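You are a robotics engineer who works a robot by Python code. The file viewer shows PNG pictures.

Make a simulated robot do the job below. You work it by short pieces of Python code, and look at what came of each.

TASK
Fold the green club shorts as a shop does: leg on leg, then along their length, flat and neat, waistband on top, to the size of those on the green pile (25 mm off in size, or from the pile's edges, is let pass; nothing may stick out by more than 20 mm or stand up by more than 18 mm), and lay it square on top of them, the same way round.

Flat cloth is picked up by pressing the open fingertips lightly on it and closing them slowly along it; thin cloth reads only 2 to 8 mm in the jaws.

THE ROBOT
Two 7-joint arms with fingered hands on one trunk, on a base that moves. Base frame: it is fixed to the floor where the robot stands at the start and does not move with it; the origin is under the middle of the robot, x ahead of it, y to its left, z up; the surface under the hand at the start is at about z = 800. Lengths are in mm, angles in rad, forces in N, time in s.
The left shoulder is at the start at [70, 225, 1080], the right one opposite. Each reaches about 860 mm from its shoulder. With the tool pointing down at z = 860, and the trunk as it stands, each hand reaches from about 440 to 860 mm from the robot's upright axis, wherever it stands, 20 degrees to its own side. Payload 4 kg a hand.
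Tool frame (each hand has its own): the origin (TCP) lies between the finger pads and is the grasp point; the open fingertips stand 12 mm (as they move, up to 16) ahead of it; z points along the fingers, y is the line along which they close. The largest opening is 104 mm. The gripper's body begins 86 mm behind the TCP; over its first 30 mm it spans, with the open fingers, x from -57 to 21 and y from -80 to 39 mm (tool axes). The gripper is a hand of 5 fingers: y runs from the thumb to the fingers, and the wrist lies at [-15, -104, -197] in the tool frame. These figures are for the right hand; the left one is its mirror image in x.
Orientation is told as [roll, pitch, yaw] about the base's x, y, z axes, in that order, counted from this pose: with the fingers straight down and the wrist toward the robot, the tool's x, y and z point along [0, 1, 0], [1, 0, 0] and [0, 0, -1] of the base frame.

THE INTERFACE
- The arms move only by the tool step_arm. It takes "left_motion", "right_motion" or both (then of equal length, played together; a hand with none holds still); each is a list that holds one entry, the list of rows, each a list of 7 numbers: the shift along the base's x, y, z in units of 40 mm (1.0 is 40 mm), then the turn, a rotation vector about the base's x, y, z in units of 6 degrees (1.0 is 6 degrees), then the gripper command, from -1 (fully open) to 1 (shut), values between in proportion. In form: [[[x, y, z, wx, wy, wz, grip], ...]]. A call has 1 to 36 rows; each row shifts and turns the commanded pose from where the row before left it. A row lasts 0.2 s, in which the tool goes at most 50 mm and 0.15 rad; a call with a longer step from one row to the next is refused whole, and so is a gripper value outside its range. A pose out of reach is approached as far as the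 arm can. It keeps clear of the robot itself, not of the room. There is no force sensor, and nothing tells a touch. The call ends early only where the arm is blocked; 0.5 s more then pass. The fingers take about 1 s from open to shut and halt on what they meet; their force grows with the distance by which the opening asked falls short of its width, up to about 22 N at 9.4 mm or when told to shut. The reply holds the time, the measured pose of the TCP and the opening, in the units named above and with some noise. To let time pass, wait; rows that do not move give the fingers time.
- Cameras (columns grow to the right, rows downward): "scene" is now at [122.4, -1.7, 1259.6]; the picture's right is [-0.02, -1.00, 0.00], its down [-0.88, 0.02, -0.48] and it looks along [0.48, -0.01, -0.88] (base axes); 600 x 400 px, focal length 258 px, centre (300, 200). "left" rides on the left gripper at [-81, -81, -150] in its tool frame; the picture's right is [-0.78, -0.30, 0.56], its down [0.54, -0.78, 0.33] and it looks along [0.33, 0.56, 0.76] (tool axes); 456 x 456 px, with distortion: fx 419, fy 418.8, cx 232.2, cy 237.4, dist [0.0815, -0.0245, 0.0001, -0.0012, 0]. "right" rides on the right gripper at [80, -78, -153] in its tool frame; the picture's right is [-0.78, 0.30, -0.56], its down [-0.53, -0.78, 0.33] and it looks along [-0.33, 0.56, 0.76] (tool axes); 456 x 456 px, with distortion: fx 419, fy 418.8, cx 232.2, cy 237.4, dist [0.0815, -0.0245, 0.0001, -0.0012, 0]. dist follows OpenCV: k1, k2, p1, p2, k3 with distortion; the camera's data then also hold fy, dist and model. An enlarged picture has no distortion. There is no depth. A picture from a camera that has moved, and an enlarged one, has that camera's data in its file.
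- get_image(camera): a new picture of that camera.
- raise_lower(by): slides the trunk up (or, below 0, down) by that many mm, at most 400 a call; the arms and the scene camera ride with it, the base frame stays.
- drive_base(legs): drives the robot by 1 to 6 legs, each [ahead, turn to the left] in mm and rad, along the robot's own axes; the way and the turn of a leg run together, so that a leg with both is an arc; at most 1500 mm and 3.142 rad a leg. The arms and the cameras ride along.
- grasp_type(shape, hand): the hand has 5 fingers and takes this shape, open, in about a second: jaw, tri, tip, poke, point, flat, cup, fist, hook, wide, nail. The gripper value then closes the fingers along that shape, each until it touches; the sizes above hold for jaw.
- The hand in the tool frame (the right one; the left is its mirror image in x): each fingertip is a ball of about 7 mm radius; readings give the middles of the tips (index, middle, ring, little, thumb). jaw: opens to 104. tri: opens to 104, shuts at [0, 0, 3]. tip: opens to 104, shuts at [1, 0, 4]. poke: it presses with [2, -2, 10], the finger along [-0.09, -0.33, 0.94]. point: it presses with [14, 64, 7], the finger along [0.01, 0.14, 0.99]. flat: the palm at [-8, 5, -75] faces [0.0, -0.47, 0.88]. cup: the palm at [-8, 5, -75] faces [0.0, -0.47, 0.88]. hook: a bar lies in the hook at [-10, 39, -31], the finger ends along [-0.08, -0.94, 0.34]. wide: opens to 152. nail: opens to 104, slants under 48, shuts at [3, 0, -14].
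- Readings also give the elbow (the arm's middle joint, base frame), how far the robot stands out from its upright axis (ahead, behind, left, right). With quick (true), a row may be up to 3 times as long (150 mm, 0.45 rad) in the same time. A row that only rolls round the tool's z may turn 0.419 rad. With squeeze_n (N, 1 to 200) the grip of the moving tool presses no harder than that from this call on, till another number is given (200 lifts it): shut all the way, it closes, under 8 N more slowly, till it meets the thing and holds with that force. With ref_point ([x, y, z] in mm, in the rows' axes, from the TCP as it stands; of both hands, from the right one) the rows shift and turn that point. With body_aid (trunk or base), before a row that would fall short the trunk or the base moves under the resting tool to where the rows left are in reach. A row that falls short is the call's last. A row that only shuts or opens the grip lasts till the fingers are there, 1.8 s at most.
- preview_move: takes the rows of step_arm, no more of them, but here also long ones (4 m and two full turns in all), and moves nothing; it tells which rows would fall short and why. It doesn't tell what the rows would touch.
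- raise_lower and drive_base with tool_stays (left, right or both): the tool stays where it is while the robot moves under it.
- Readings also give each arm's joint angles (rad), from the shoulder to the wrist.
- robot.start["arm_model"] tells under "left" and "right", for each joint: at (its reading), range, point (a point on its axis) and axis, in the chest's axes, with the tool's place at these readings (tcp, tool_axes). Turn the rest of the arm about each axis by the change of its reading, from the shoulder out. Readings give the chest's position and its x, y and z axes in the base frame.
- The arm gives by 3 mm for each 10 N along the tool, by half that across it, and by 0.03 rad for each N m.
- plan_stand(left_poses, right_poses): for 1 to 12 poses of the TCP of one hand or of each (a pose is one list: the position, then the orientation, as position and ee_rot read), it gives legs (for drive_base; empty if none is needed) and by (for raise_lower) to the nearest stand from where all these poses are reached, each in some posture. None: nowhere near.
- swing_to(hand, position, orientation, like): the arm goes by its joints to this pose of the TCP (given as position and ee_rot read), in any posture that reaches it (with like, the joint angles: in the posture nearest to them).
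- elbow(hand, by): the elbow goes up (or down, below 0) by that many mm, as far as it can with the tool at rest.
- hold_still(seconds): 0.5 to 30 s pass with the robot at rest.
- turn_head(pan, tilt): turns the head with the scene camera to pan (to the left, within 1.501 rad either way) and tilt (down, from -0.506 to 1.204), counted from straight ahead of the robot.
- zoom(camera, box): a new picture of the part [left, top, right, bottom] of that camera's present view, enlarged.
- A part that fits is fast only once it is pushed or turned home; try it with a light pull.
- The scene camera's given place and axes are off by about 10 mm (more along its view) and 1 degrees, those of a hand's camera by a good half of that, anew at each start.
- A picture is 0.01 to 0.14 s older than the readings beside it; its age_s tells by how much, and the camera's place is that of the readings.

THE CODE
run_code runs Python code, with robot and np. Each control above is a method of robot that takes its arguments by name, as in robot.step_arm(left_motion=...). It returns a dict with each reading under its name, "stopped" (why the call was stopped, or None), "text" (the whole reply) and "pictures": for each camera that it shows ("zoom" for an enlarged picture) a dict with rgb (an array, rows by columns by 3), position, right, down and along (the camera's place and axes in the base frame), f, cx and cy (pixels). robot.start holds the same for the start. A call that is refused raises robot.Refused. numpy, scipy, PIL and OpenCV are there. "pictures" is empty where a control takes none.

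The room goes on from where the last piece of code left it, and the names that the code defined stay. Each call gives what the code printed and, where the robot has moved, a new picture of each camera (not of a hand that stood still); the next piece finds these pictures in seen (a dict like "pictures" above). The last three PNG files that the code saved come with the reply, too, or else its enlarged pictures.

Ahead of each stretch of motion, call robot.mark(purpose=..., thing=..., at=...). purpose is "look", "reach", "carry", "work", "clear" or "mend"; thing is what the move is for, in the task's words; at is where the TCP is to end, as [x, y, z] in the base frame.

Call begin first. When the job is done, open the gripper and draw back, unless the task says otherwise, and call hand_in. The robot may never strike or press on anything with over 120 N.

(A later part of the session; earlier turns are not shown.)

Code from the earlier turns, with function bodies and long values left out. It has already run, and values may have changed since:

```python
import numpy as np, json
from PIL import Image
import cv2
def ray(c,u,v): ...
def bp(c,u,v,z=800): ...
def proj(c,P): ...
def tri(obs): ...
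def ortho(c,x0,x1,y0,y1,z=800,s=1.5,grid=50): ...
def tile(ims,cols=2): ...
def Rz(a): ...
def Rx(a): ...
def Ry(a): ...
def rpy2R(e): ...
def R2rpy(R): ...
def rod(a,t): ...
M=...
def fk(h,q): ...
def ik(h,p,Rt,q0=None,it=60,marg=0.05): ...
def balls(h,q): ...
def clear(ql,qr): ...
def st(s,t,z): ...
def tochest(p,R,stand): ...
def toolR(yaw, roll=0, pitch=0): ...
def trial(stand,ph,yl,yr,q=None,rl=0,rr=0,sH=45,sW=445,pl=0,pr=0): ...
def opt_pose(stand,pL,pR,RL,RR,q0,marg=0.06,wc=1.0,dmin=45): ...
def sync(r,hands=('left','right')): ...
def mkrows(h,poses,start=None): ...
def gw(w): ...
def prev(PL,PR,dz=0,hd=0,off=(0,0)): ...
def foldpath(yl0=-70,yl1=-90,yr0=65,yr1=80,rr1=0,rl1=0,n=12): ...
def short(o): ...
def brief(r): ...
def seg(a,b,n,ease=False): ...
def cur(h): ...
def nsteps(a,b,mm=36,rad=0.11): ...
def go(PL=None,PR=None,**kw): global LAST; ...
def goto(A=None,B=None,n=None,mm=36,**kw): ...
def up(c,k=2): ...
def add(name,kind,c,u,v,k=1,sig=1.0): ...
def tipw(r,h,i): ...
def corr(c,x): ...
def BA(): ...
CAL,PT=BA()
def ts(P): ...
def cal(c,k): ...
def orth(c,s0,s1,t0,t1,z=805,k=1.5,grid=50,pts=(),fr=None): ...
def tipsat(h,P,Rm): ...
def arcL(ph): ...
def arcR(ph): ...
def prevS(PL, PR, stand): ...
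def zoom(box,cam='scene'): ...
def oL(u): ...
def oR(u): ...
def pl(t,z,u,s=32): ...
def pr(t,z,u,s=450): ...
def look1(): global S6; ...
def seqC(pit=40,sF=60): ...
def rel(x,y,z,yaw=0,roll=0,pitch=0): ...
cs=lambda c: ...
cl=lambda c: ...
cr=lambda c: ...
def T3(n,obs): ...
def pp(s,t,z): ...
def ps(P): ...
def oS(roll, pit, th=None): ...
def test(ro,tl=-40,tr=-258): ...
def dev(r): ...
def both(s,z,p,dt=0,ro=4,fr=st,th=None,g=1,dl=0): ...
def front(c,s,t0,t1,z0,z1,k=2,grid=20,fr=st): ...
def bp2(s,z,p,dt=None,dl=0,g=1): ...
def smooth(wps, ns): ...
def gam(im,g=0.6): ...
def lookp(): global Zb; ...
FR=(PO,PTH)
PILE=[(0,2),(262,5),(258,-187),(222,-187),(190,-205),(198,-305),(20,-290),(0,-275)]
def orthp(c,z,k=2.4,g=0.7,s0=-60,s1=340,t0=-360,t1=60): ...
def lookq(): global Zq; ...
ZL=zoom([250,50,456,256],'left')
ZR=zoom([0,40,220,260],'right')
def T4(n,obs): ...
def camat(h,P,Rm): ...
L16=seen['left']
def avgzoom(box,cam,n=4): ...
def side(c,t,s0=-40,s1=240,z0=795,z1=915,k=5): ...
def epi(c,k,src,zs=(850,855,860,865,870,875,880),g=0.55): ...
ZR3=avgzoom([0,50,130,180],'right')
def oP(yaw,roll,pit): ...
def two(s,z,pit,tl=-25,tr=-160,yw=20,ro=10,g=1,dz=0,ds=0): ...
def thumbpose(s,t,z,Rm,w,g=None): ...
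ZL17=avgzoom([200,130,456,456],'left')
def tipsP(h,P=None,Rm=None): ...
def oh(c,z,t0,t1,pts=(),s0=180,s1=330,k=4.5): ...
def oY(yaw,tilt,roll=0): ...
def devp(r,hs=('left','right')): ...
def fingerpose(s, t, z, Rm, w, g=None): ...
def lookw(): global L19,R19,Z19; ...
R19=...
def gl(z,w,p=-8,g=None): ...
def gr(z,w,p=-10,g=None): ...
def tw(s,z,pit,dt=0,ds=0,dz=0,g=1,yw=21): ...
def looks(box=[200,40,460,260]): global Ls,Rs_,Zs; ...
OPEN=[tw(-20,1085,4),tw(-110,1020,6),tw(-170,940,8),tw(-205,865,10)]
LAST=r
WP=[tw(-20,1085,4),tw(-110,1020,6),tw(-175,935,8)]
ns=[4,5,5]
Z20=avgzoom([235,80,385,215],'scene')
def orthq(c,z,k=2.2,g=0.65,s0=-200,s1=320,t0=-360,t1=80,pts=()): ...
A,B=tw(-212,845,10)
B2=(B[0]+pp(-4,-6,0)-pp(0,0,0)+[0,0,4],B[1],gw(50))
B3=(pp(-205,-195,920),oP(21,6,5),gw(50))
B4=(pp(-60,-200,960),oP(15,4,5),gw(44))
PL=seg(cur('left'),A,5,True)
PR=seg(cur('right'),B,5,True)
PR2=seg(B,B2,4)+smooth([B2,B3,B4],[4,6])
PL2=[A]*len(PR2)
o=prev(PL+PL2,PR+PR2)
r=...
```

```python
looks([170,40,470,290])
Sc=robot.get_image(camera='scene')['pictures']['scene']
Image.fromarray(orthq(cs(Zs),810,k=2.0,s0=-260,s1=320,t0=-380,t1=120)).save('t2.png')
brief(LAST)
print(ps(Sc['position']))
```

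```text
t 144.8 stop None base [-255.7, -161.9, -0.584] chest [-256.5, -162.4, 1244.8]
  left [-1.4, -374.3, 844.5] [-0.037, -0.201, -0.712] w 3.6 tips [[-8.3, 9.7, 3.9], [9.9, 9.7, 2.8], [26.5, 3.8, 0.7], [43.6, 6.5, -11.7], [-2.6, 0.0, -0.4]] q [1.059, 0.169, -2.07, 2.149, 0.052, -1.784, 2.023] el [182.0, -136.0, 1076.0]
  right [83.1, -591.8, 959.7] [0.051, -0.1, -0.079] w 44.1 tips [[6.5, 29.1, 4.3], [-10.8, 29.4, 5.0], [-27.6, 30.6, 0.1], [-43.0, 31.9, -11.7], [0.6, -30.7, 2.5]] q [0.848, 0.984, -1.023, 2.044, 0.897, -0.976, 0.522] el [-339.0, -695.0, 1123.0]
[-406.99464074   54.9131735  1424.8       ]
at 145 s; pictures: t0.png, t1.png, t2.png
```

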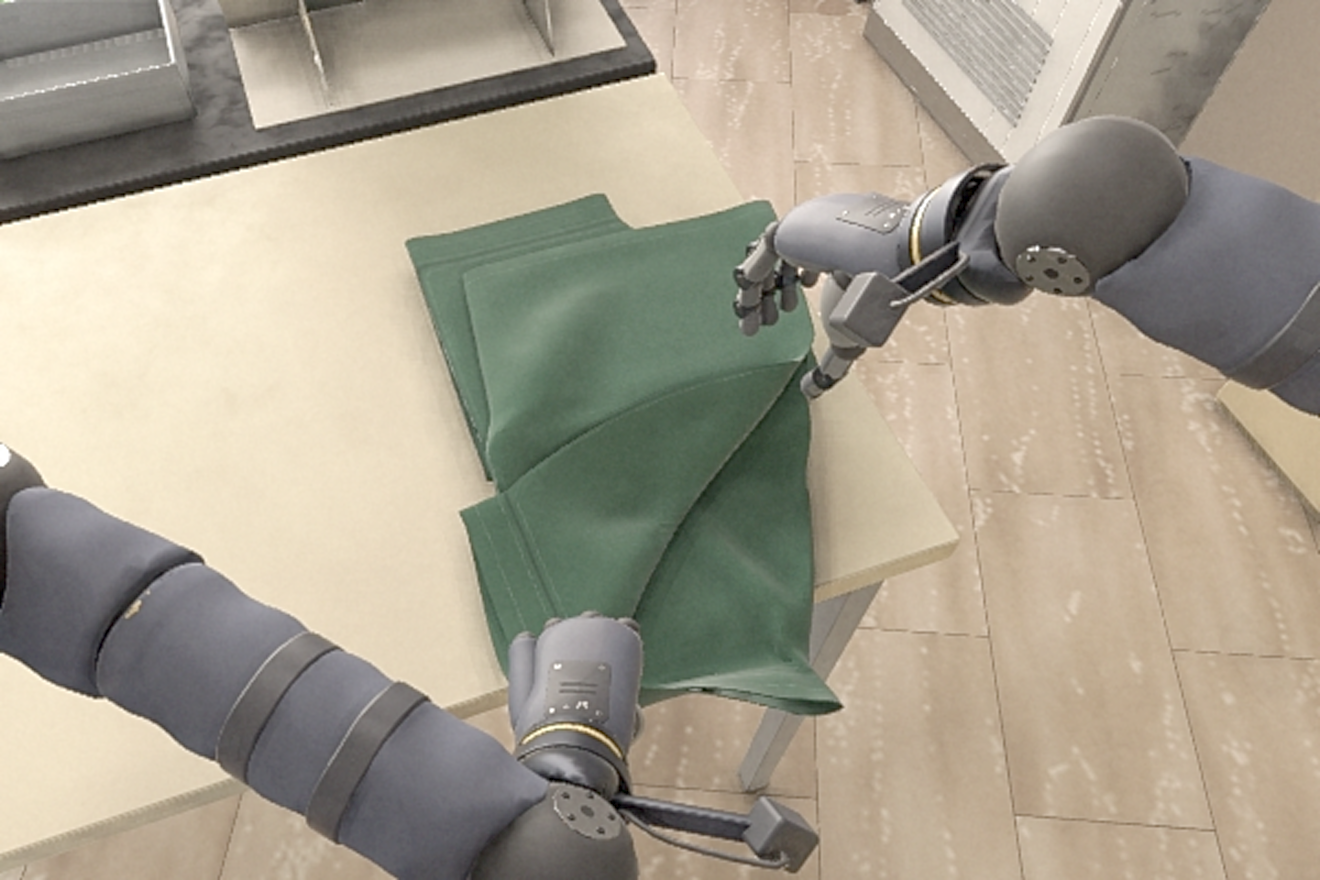

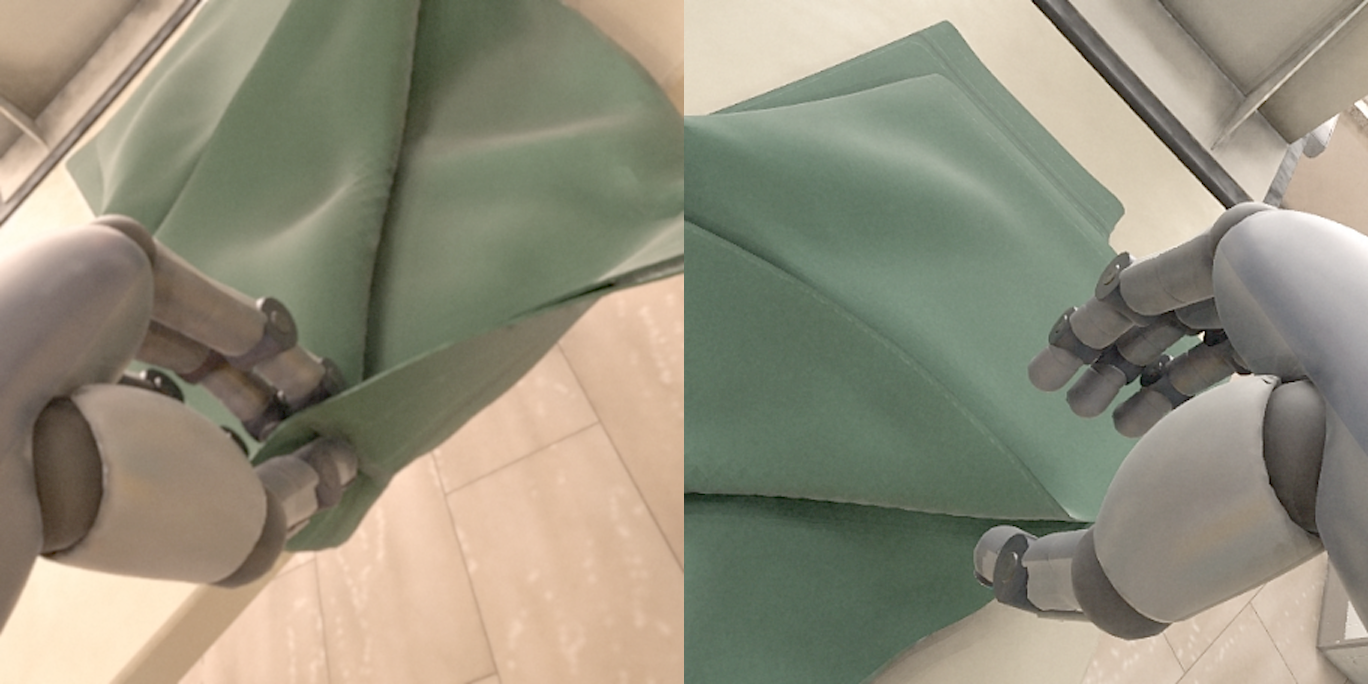

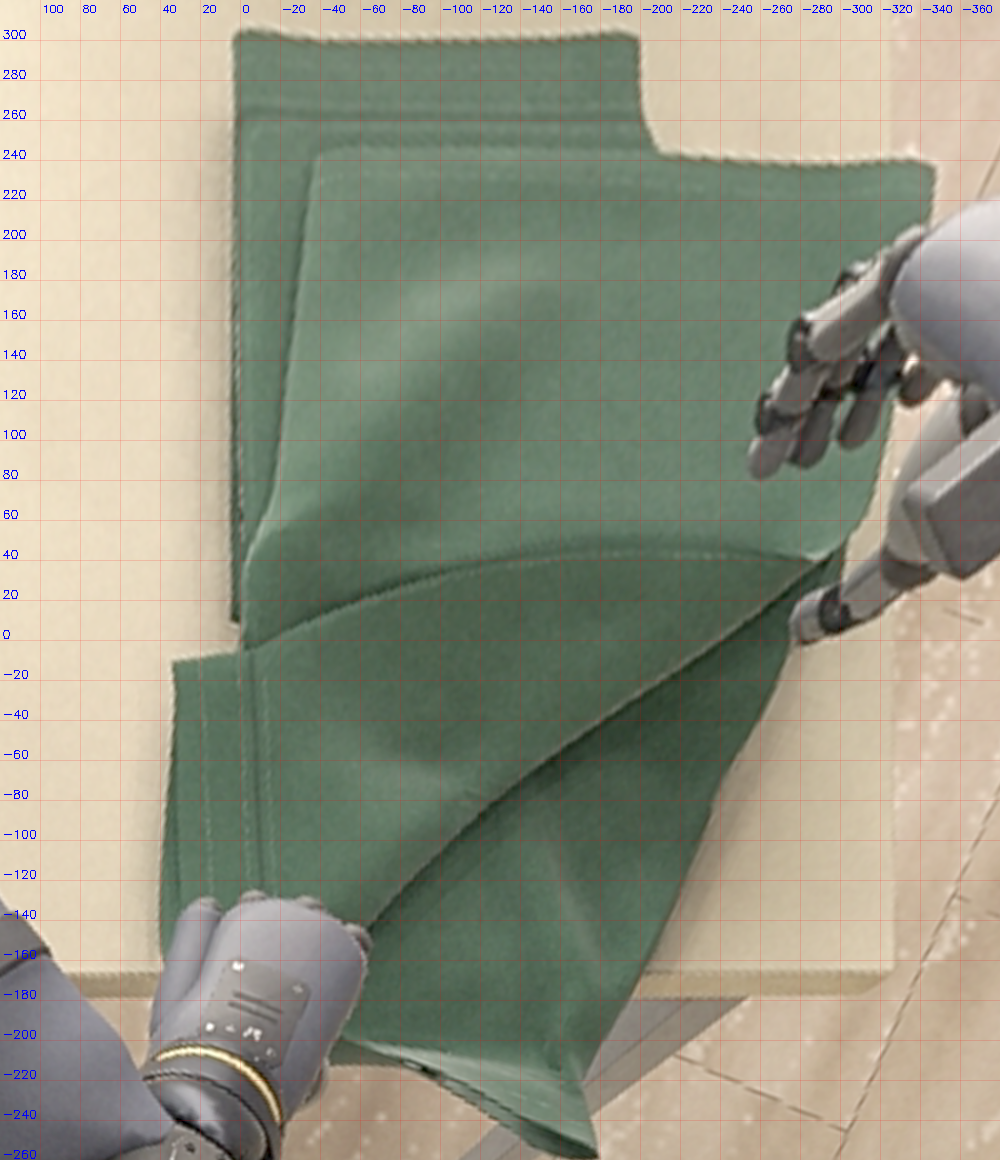

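```python
Z1=avgzoom([255,75,365,165],'scene',6)
def enh(im,lo=None,hi=None):
    g=im.astype(float).mean(2); m=(im[...,1].astype(int)-im[...,0])>12
    a,b=np.percentile(g[m],[2,99.5]) if lo is None else (lo,hi)
    return np.clip((g-a)/(b-a)*255,0,255).astype(np.uint8)
Image.fromarray(enh(up(Z1,2.2))).save('t0.png')
Image.fromarray(orthp(cs(Z1),853)).save('t1.png')
Z2=avgzoom([0,0,400,300],'right',6)
Image.fromarray(enh(up(Z2,2.2))).save('t2.png')
print(Z1['rgb'].shape,Z2['rgb'].shape, PILE)
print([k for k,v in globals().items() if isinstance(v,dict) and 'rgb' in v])
```

```text
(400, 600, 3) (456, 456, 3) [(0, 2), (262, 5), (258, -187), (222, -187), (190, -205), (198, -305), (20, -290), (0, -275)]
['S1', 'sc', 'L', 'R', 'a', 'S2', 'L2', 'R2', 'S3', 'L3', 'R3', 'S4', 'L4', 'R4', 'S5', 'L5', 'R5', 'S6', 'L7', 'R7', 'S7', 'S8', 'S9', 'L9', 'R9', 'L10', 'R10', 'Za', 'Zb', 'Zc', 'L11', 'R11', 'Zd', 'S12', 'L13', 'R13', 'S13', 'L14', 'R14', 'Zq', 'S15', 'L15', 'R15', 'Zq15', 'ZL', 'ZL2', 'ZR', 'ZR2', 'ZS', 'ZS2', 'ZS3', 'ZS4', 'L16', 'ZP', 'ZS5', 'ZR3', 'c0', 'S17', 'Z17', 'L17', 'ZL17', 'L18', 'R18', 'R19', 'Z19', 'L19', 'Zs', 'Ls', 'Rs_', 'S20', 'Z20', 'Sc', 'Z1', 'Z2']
at 145 s; pictures: t0.png, t1.png, t2.png
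```

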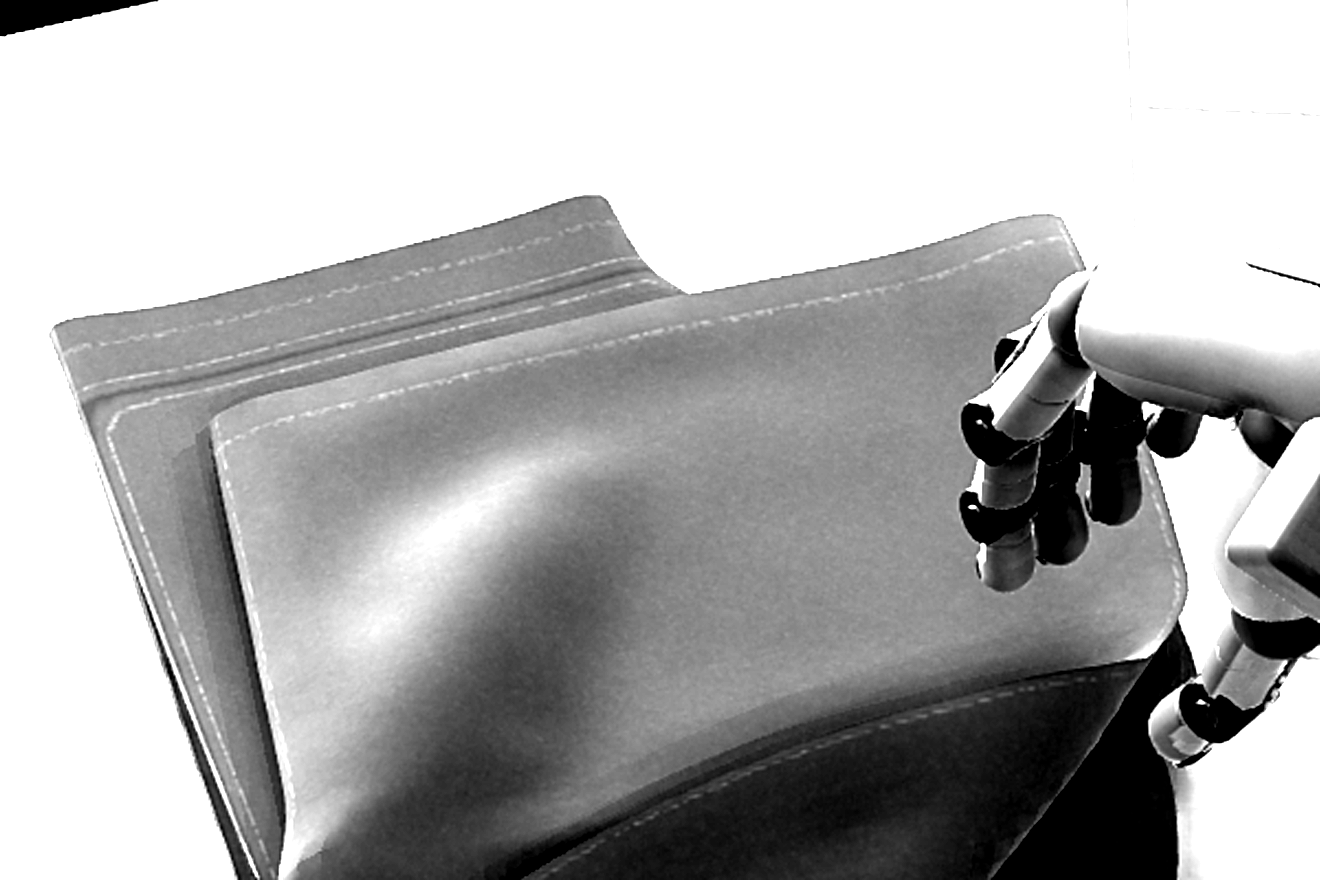

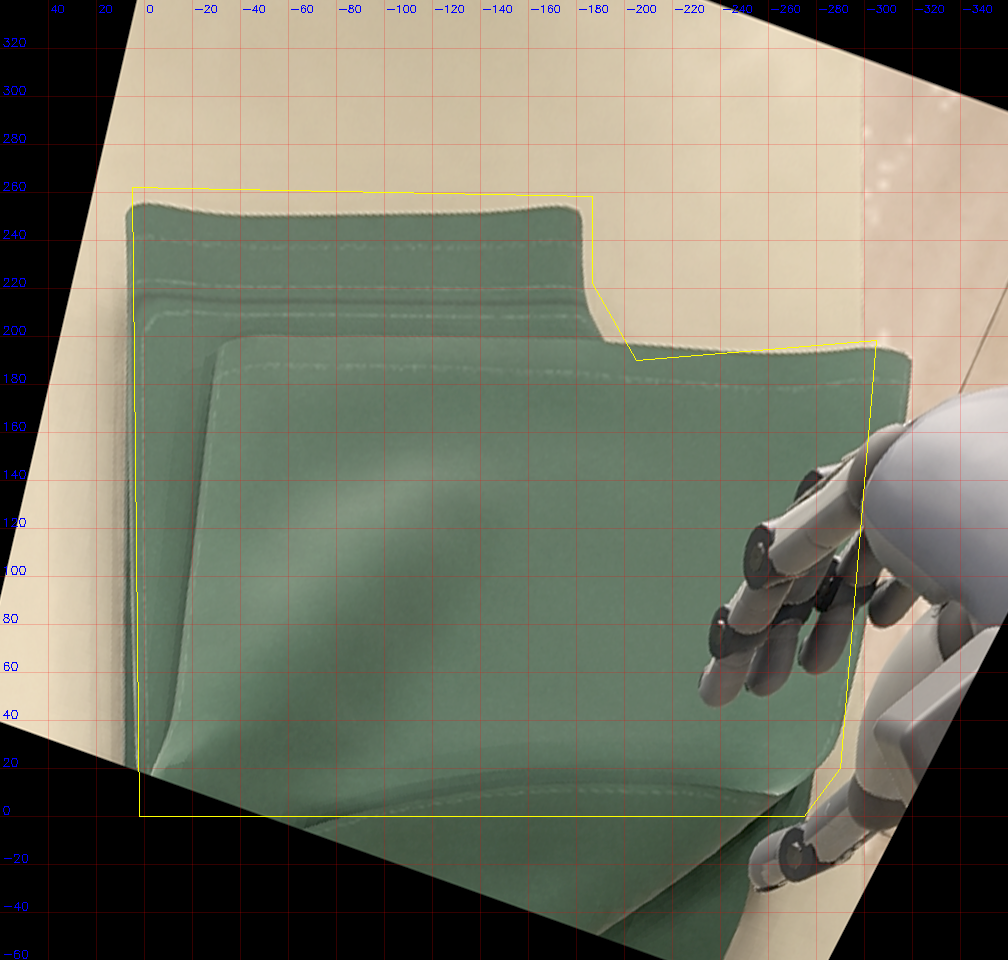

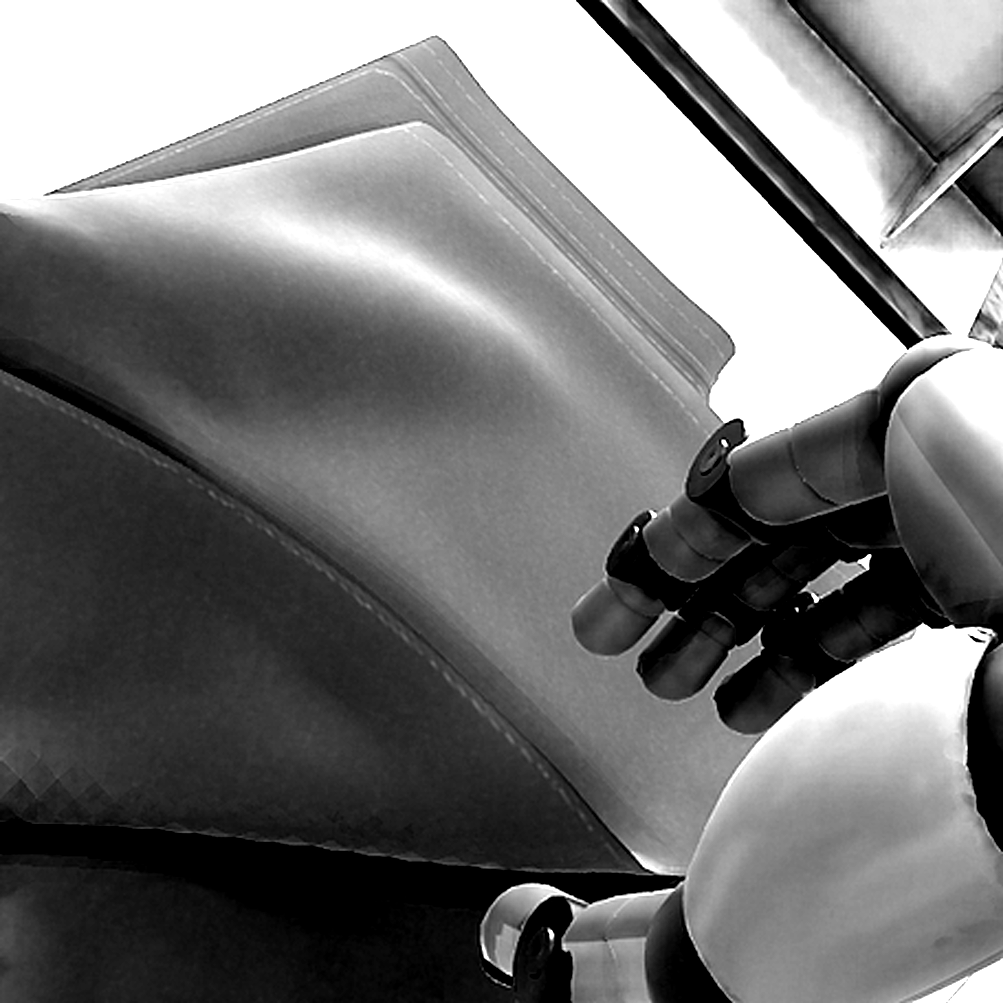

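```python
def tz(a,b,k=2.2):
    P,e=tri([(cs(Z1),a[0]/k,a[1]/k),(cr(Z2),b[0]/k,b[1]/k)]);return np.round(ps(P),1),e
print('inner hem corner',tz((215,415),(421,122)))
print('pile far-left',tz((53,326),(438,37)))
print('pile stitch corner',tz((112,413),(381,69)))
print('pile waist right',tz((603,197),(734,348)))
print('dogear fold end',tz((1150,657),(655,873)))
print(CAL)
print(LAST['text'])
```

```text
inner hem corner (array([196.1, -32.9, 853.9]), [array([-0. ,  0.6]), array([ 0.4, -0.2])])
pile far-left (array([269.6,   4.1, 840.3]), [array([ 0.1, -0.8]), array([-0.6,  0.2])])
pile stitch corner (array([214. ,  -3. , 847.1]), [array([-0.1,  2.1]), array([ 1.4, -0.7])])
pile waist right (array([ 266.4, -186.7,  839.5]), [array([-0. ,  0.2]), array([ 0., -0.])])
dogear fold end (array([  12.5, -268.1,  847.7]), [array([0.1, 0.1]), array([ 0. , -0.1])])
{'scene': array([ 3.29931773,  6.10903867,  1.05869389,  0.00323136, -0.0175414 , -0.00189908]), 'left': array([ 3.24479673, -0.40415767, -0.31581523, -0.00199646,  0.00189796, -0.00340976]), 'right': array([-1.71456992,  3.58896672, -2.27531841,  0.00065493, -0.0028991 ,  0.008858  ])}
clock: 144.8
left_position: [-1.4, -374.3, 844.5]
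left_ee_rot: [-0.037, -0.201, -0.712]
left_gripper_width: 3.6
left_shape: jaw
left_fingertips: [[-8.3, 9.7, 3.9], [9.9, 9.7, 2.8], [26.5, 3.8, 0.7], [43.6, 6.5, -11.7], [-2.6, 0.0, -0.4]]
left_joint angles: [1.059, 0.169, -2.07, 2.149, 0.052, -1.784, 2.023]
left_elbow: [182.0, -136.0, 1076.0]
right_position: [83.1, -591.8, 959.7]
right_ee_rot: [0.051, -0.1, -0.079]
right_gripper_width: 44.1
right_shape: jaw
right_fingertips: [[6.5, 29.1, 4.3], [-10.8, 29.4, 5.0], [-27.6, 30.6, 0.1], [-43.0, 31.9, -11.7], [0.6, -30.7, 2.5]]
right_joint angles: [0.848, 0.984, -1.023, 2.044, 0.897, -0.976, 0.522]
right_elbow: [-339.0, -695.0, 1123.0]
left joints allow a turn about the tool's z of: [3.316, -0.349]
right joints allow a turn about the tool's z of: [2.269, -3.491]
trunk travel left (down, up): [-740.0, 200.0]
robot x, y, heading: [-255.7, -161.9, -0.584]
stands out: [590.0, 270.0, 340.0, 570.0]
chest position: [-256.5, -162.4, 1244.8]
chest axes: [[0.8348, -0.5505, -0.0004], [0.5505, 0.8348, -0.0001], [0.0004, -0.0002, 1.0]]
head pan, tilt: [-0.099, 1.068]
at 145 s; pictures: none, as the robot has not moved
```

```python
for yw in (0,15,30):
    RA=oY(yw,1,3)
    A0=thumbpose(176,-56,885,RA,44);A1=thumbpose(176,-56,856.5,RA,44)
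    PR=smooth([cur('right'),A0,A1],[9,3])
    print(yw,short(prev(None,PR))[:600])
    print(np.round([ps(A1[0]+RA@np.array(v)) for v in LAST['right_fingertips']],1))
```

```text
0 every row is in reach
[[234.1 -49.4 856.6]
 [234.4 -66.7 855. ]
 [235.6 -83.7 859. ]
 [236.7 -99.7 870. ]
 [174.3 -55.4 857. ]]
15 right hand would fall short: row 11, 12 (row 11: joint 4 at its end (1 is at the shoulder); short by 4.0 mm and 0.0 rad; the last pose is in reach with the trunk moved by
[[230.4 -34.6 856.6]
 [235.2 -51.2 855. ]
 [240.7 -67.4 859. ]
 [245.9 -82.5 870. ]
 [174.2 -55.9 857. ]]
30 right hand would fall short: row 9, 10, 11, 12 (row 9: the arm is stretched; short by 10.0 mm and 0.035 rad; the last pose is in reach with the trunk moved by -100.0 mm; 
[[223.  -21.3 856.6]
 [231.9 -36.  855. ]
 [241.4 -50.2 859. ]
 [250.4 -63.5 870. ]
 [174.2 -56.4 857. ]]
at 145 s; pictures: scene
```

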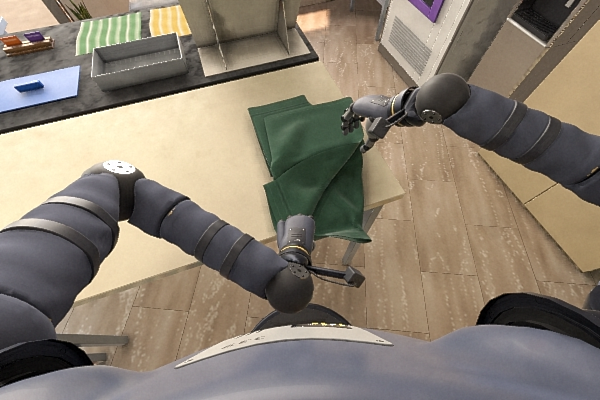

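```python
x0,y0,h0=LAST['robot x, y, heading'];zc=LAST['chest position'][2]
print([np.round(M[h]['rg'],2).tolist() for h in ('left','right')])
RA=oY(10,1,3)
A0=thumbpose(176,-56,885,RA,44);A1=thumbpose(176,-56,856.5,RA,44);A2=thumbpose(215,-45,860,RA,0)
for fw,dz in ((0,-80),(50,0),(80,0),(110,0),(60,-40)):
    stand=(x0+fw*np.cos(h0),y0+fw*np.sin(h0),h0,zc+dz)
    PR=[A0,A1,A2];PL=[cur('left')]*3
    print(fw,dz,short(prevS(PL,PR,stand))[:500])
```

```text
[[[-1.15, 2.97], [-0.4, 2.57], [-2.57, 2.57], [0.03, 2.51], [-2.86, 2.86], [-2.01, 2.01], [-3.0, 3.0]], [[-1.15, 2.97], [-0.4, 2.57], [-2.57, 2.57], [0.03, 2.51], [-2.86, 2.86], [-2.01, 2.01], [-3.0, 3.0]]]
0 -80 every row is in reach
50 0 every row is in reach
80 0 every row is in reach
110 0 every row is in reach
60 -40 left hand would fall short: row 1, 2, 3 (row 1: the arm would meet the robot's body; short by 42.0 mm and 0.0 rad; the last pose is in reach with the trunk moved by 50.0
at 145 s; pictures: scene
```

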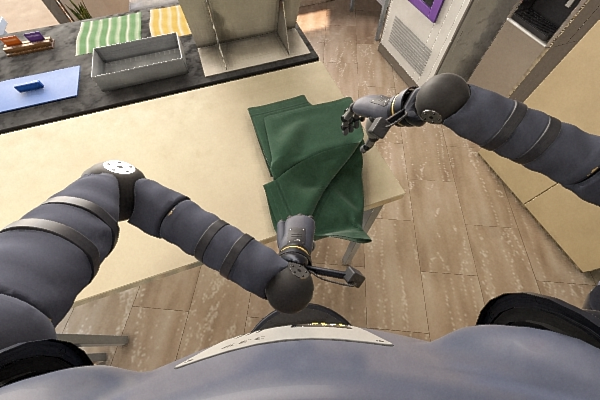

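```python
stand=(x0+50*np.cos(h0),y0+50*np.sin(h0),h0,zc)
print(ps(LAST['left_elbow']),ps(LAST['right_elbow']))
for yw in (50,70,90):
    RB=oY(yw,0,3)
    B0=thumbpose(-40,8,880,RB,50);B1=thumbpose(-40,8,807,RB,50)
    B2=(pp(-110,-80,930),oY((yw+21)/2,5,4),1);B3=(pp(-190,-165,930),oP(21,6,10),1)
    L0=cur('left');L3=(pp(-190,-23,930),oP(-21,-6,10),1)
    PR=[A0,B0,B1,B2,B3];PL=[L0,L0,L0,(pp(-200,-23,890),L0[1],1),L3]
    print(yw,short(prevS(PL,PR,stand))[:700])
Z3=avgzoom([240,160,330,240],'scene',4)
Image.fromarray(gam(up(Z3,2),0.6)).save('t0.png')
```

```text
[-118.1745871   262.95633396 1076.        ] [-422.69276965 -437.89363322 1123.        ]
50 left hand would fall short: row 4, 5 (row 4: the arm would meet the robot's body; short by 39.0 mm and 0.0 rad; the last pose is in reach with the trunk moved by 100.0 mm
right hand would fall short: row 5 (row 5: joint 4 at its end (1 is at the shoulder); short by 30.0 mm and 0.07 rad; the last pose is in reach with the trunk moved by 50.
70 left hand would fall short: row 4, 5 (row 4: the arm would meet the robot's body; short by 39.0 mm and 0.0 rad; the last pose is in reach with the trunk moved by 100.0 mm
right hand would fall short: row 5 (row 5: joint 4 at its end (1 is at the shoulder); short by 26.0 mm and 0.105 rad; the last pose is in reach with the trunk moved by 50
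90 left hand would fall short: row 4, 5 (row 4: the arm would meet the robot's body; short by 40.0 mm and 0.0 rad; the last pose is in reach with the trunk moved by 100.0 mm
right hand would fall short: row 5 (row 5: joint 4 at its end (1 is at the shoulder); short by 21.0 mm and 0.105 rad; the last pose is in reach with the trunk moved by 50
at 145 s; pictures: scene, t0.png
```

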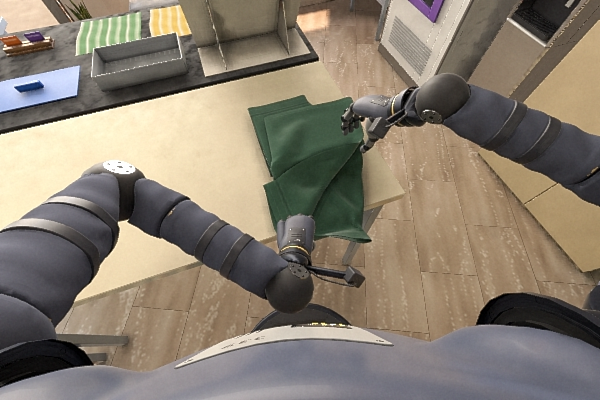

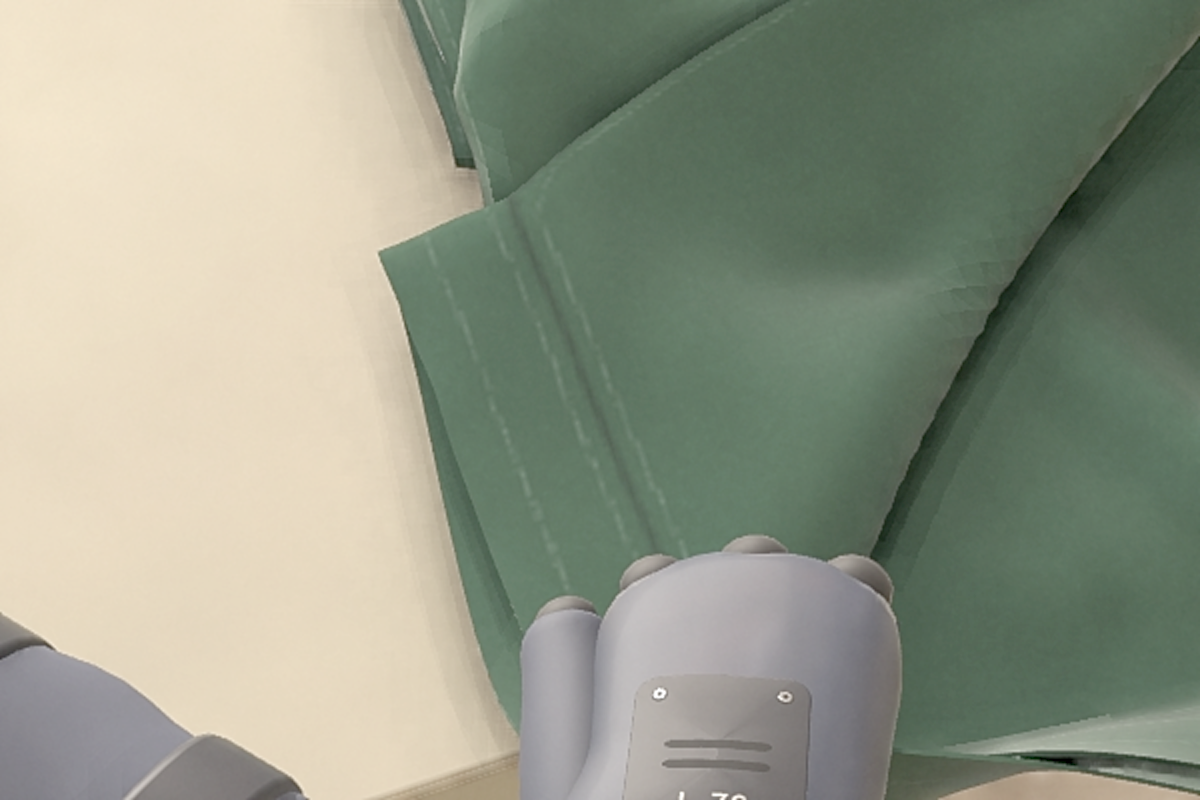

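```python
Z4=avgzoom([300,130,456,260],'left',6)
Z5=avgzoom([305,215,380,260],'scene',6)
Image.fromarray(gam(up(Z4,2),0.55)).save('t0.png')
Image.fromarray(gam(up(Z5,2),0.55)).save('t1.png')
Image.fromarray(gam(tile([cv2.resize(c['rgb'],(456,456)) for c in (ZL,ZR,ZR3,L16,ZL17,R19)],3),0.6)).save('t2.png')
```

```text
at 145 s; pictures: t0.png, t1.png, t2.png
```

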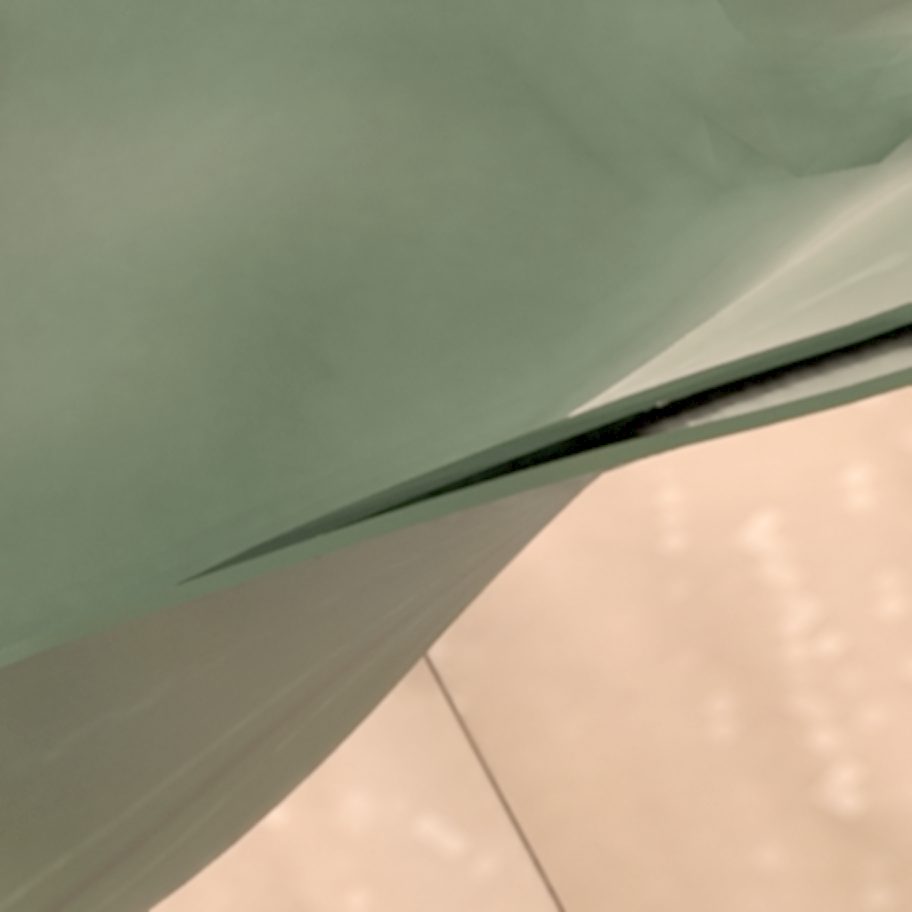

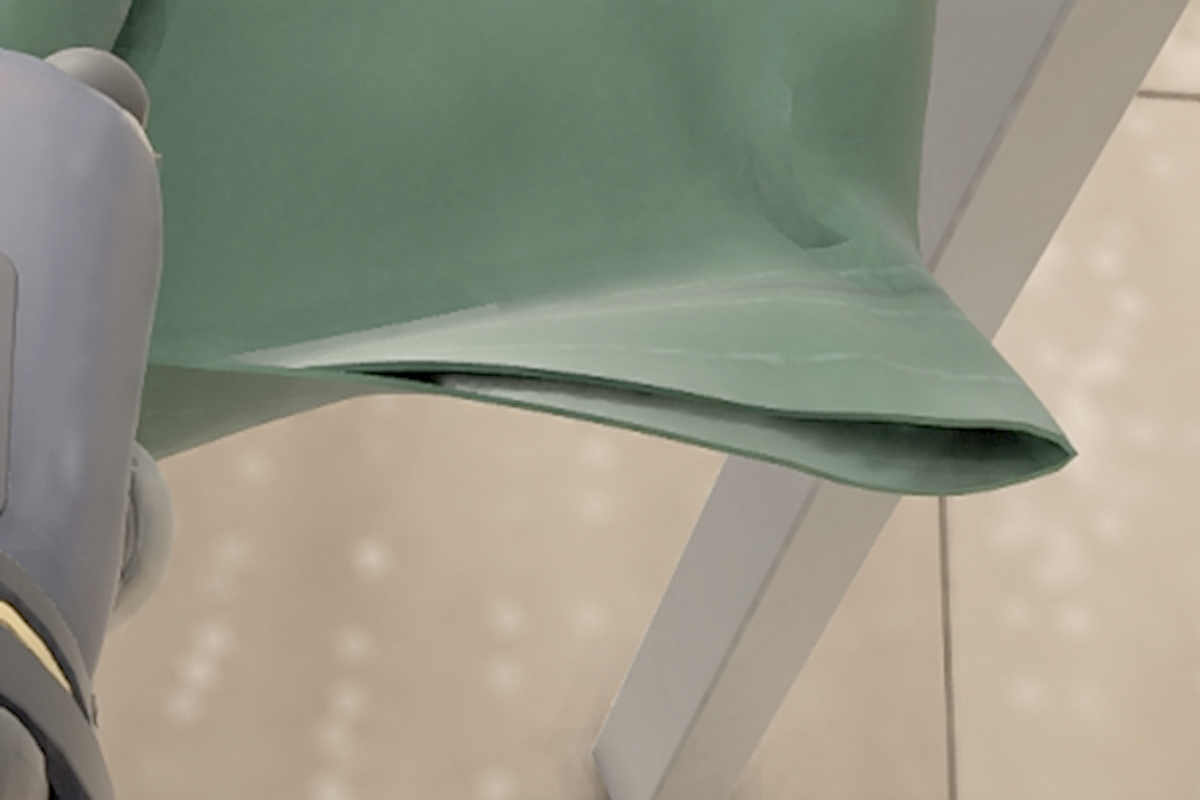

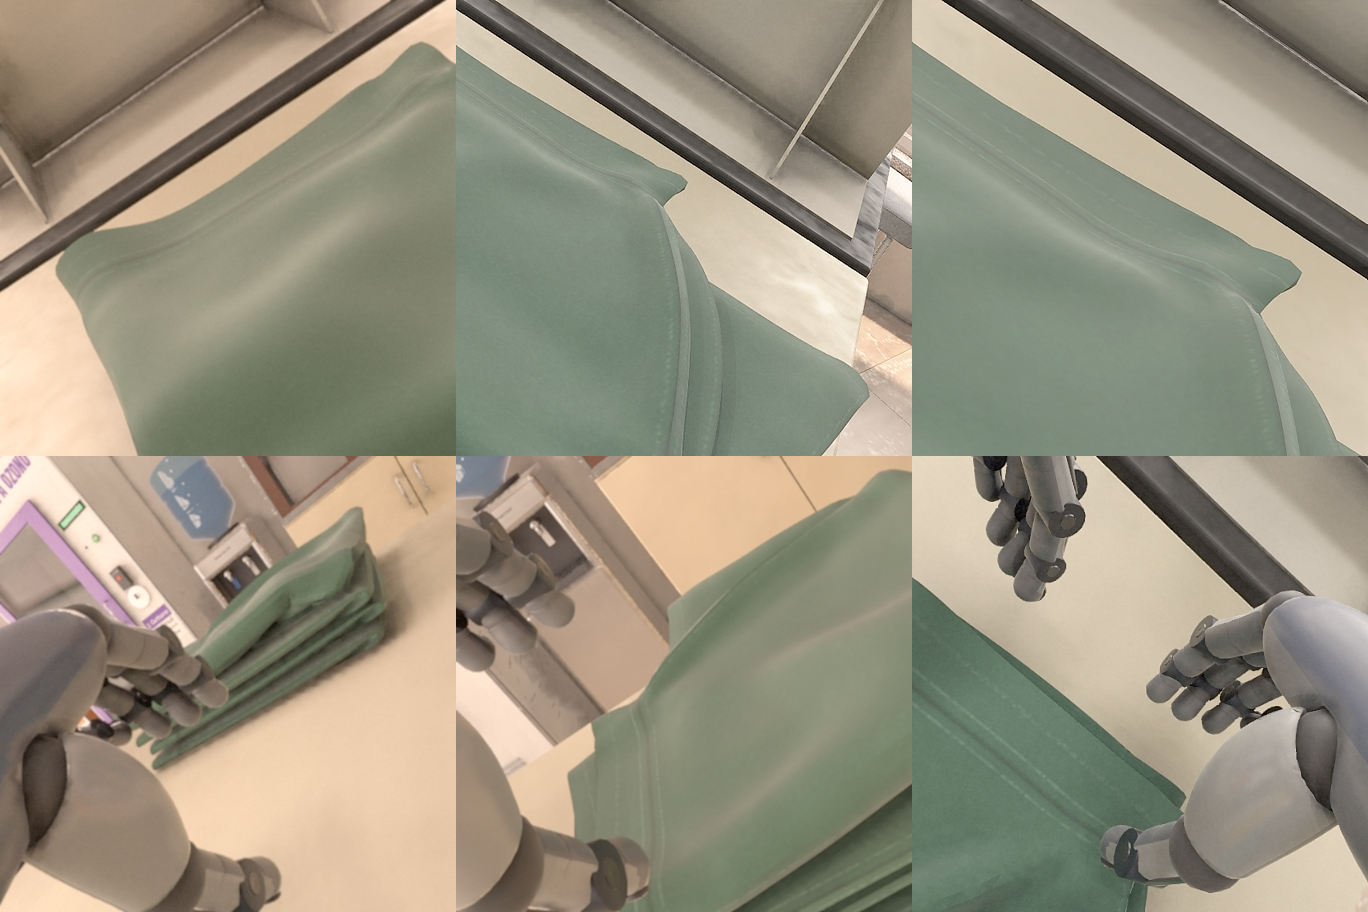

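```python
robot.mark(purpose='mend',thing='pleat in the lower leg of the green shorts',at=[float(v) for v in pp(205,-52,885)])
r=robot.drive_base(legs=[[50,0]],tool_stays='left');LAST=r;print(r['stopped']);sync(r);brief(r)
print(ps(r['left_position']),ps(r['right_position']))
RA=oY(8,1,3)
A0=thumbpose(174,-56,884,RA,44)
PR=seg(cur('right'),A0,9,True)
o=prev(None,PR);print(short(o))
if 'every row' in o['text']:
    r=go(None,PR);brief(r);print(np.round(tipsP('right'),1))
    looks([190,20,470,260])
```

```text
None
t 146.5 stop None base [-215.5, -188.2, -0.585] chest [-213.2, -191.3, 1245.0]
  left [-0.4, -375.1, 844.1] [-0.037, -0.199, -0.714] w 3.6 tips [[-8.3, 9.7, 3.9], [9.9, 9.7, 2.8], [26.5, 3.8, 0.7], [43.6, 6.5, -11.7], [-2.6, 0.0, -0.4]] q [0.974, 0.108, -2.128, 2.203, -0.009, -1.934, 2.059] el [201.0, -173.0, 1051.0]
  right [125.5, -620.8, 959.4] [0.051, -0.103, -0.08] w 44.1 tips [[6.5, 29.1, 4.3], [-10.8, 29.4, 5.0], [-27.6, 30.6, 0.1], [-43.0, 31.9, -11.7], [0.6, -30.7, 2.5]] q [0.846, 0.984, -1.023, 2.046, 0.892, -0.972, 0.525] el [-298.0, -723.0, 1122.0]
[-210.29917503  -23.31561769  844.1       ] [  -9.60426599 -212.89634847  959.4       ]
every row is in reach
t 148.8 stop None base [-215.7, -188.1, -0.585] chest [-214.0, -190.3, 1244.4]
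  left [-1.0, -374.5, 844.3] [-0.037, -0.201, -0.714] w 3.6 tips [[-8.3, 9.7, 3.9], [9.9, 9.7, 2.8], [26.5, 3.8, 0.7], [43.6, 6.5, -11.7], [-2.6, 0.0, -0.4]] q [0.974, 0.106, -2.126, 2.203, -0.009, -1.936, 2.058] el [201.0, -174.0, 1050.0]
  right [378.7, -538.7, 887.7] [0.054, -0.016, -0.197] w 44.1 tips [[6.5, 29.1, 4.3], [-10.8, 29.4, 5.0], [-27.6, 30.6, 0.1], [-43.0, 31.9, -11.7], [0.7, -30.6, 2.1]] q [1.075, 0.082, -1.15, 0.967, 0.716, -0.944, 0.489] el [-39.0, -586.0, 1095.0]
[[229.6 -40.2 884.2]
 [232.4 -57.2 882.6]
 [235.9 -73.9 886.6]
 [239.3 -89.6 897.6]
 [171.3 -54.5 885.2]]
at 149 s; pictures: scene, right, t0.png, t1.png
```

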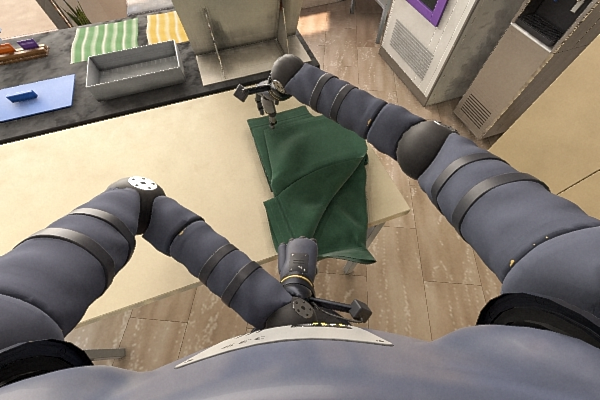

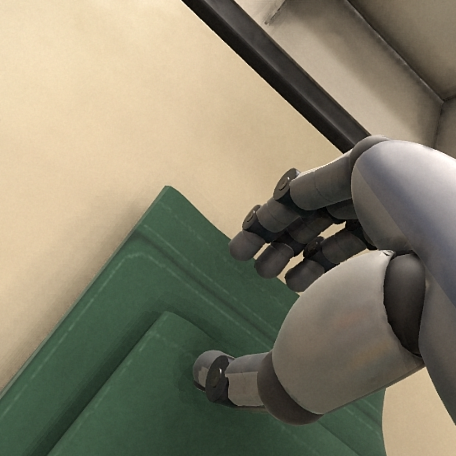

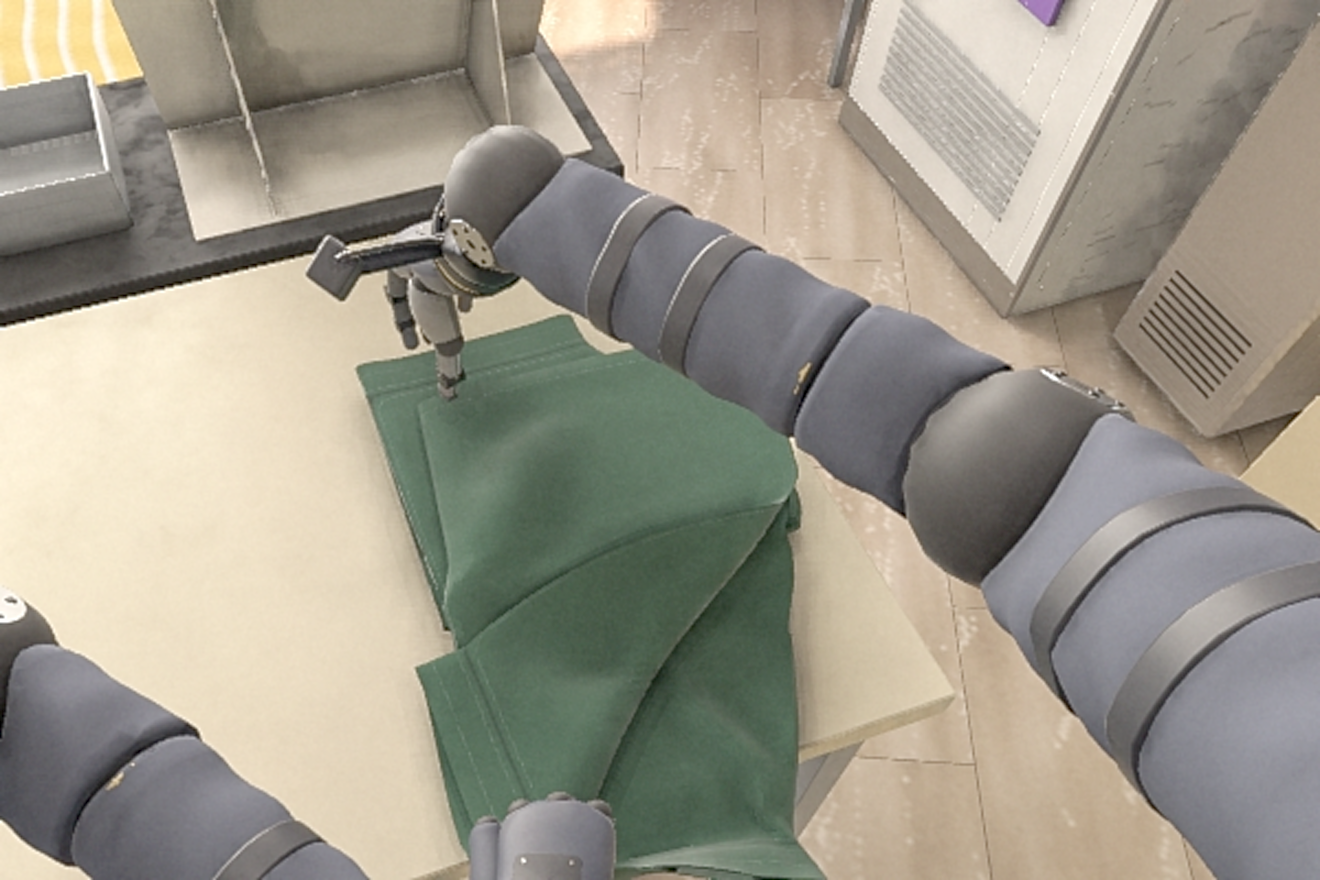

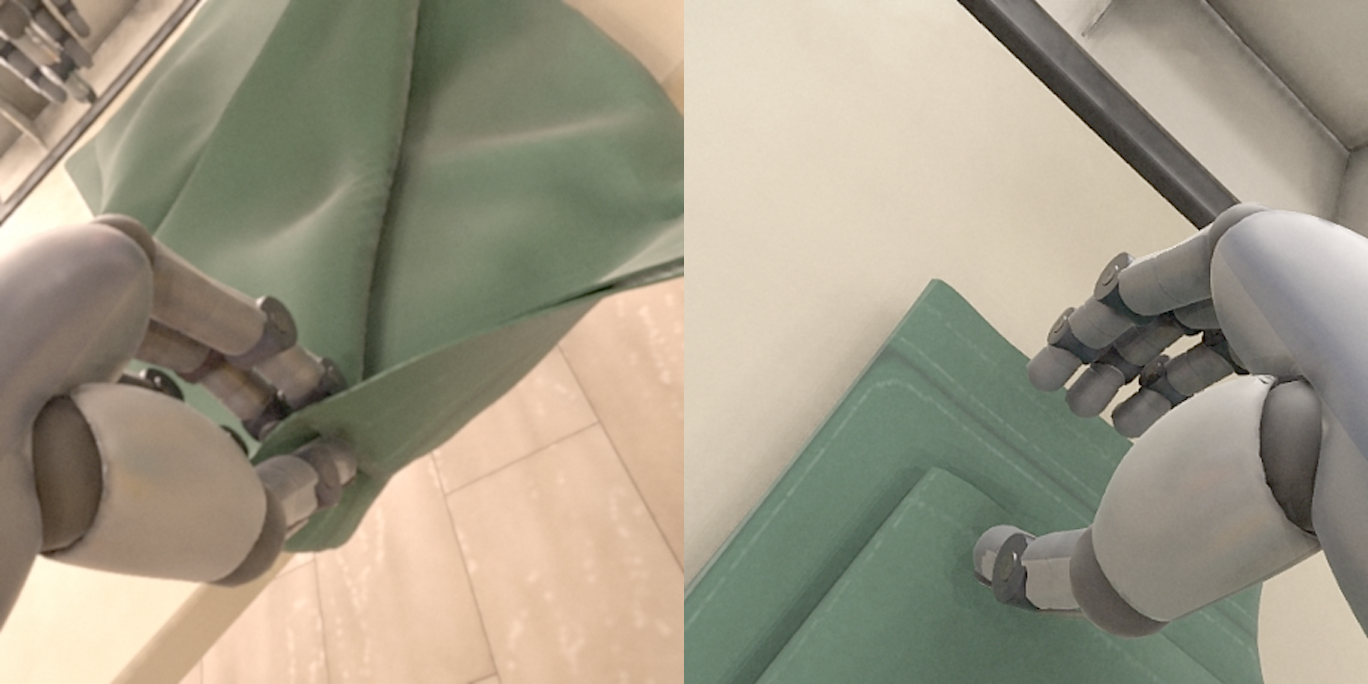

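```python
Z6=avgzoom([40,230,270,456],'right',6)
Image.fromarray(enh(up(Z6,2))).save('t0.png')
c=cr(Rs_)
for z in (850,854,858): print(z,np.round(ps(bp(c,166,311,z)),1))
P,e=tri([(c,166,311),(cr(Z2),421/2.2,122/2.2),(cs(Z1),215/2.2,415/2.2)]);print(ps(P),e)
P,e=tri([(c,167,185.5),(cr(Z2),438/2.2,37/2.2),(cs(Z1),53/2.2,326/2.2)]);print(ps(P),e)
Image.fromarray(oh(c,855,-140,20,pts=[(174,-56)],s0=110,s1=280,k=5)).save('t1.png')
```

```text
850 [195.7 -32.9 850. ]
854 [193.9 -32.  854. ]
858 [192.  -31.2 858. ]
[194.31324349 -32.69575778 854.81399769] [array([ 2.2, -0.4]), array([-0.4, -0.7]), array([0.1, 1.4])]
[266.29812432   4.08774013 841.85959294] [array([ 2.7, -0.8]), array([-1.7, -0.4]), array([0.8, 0.5])]
at 149 s; pictures: t0.png, t1.png
```

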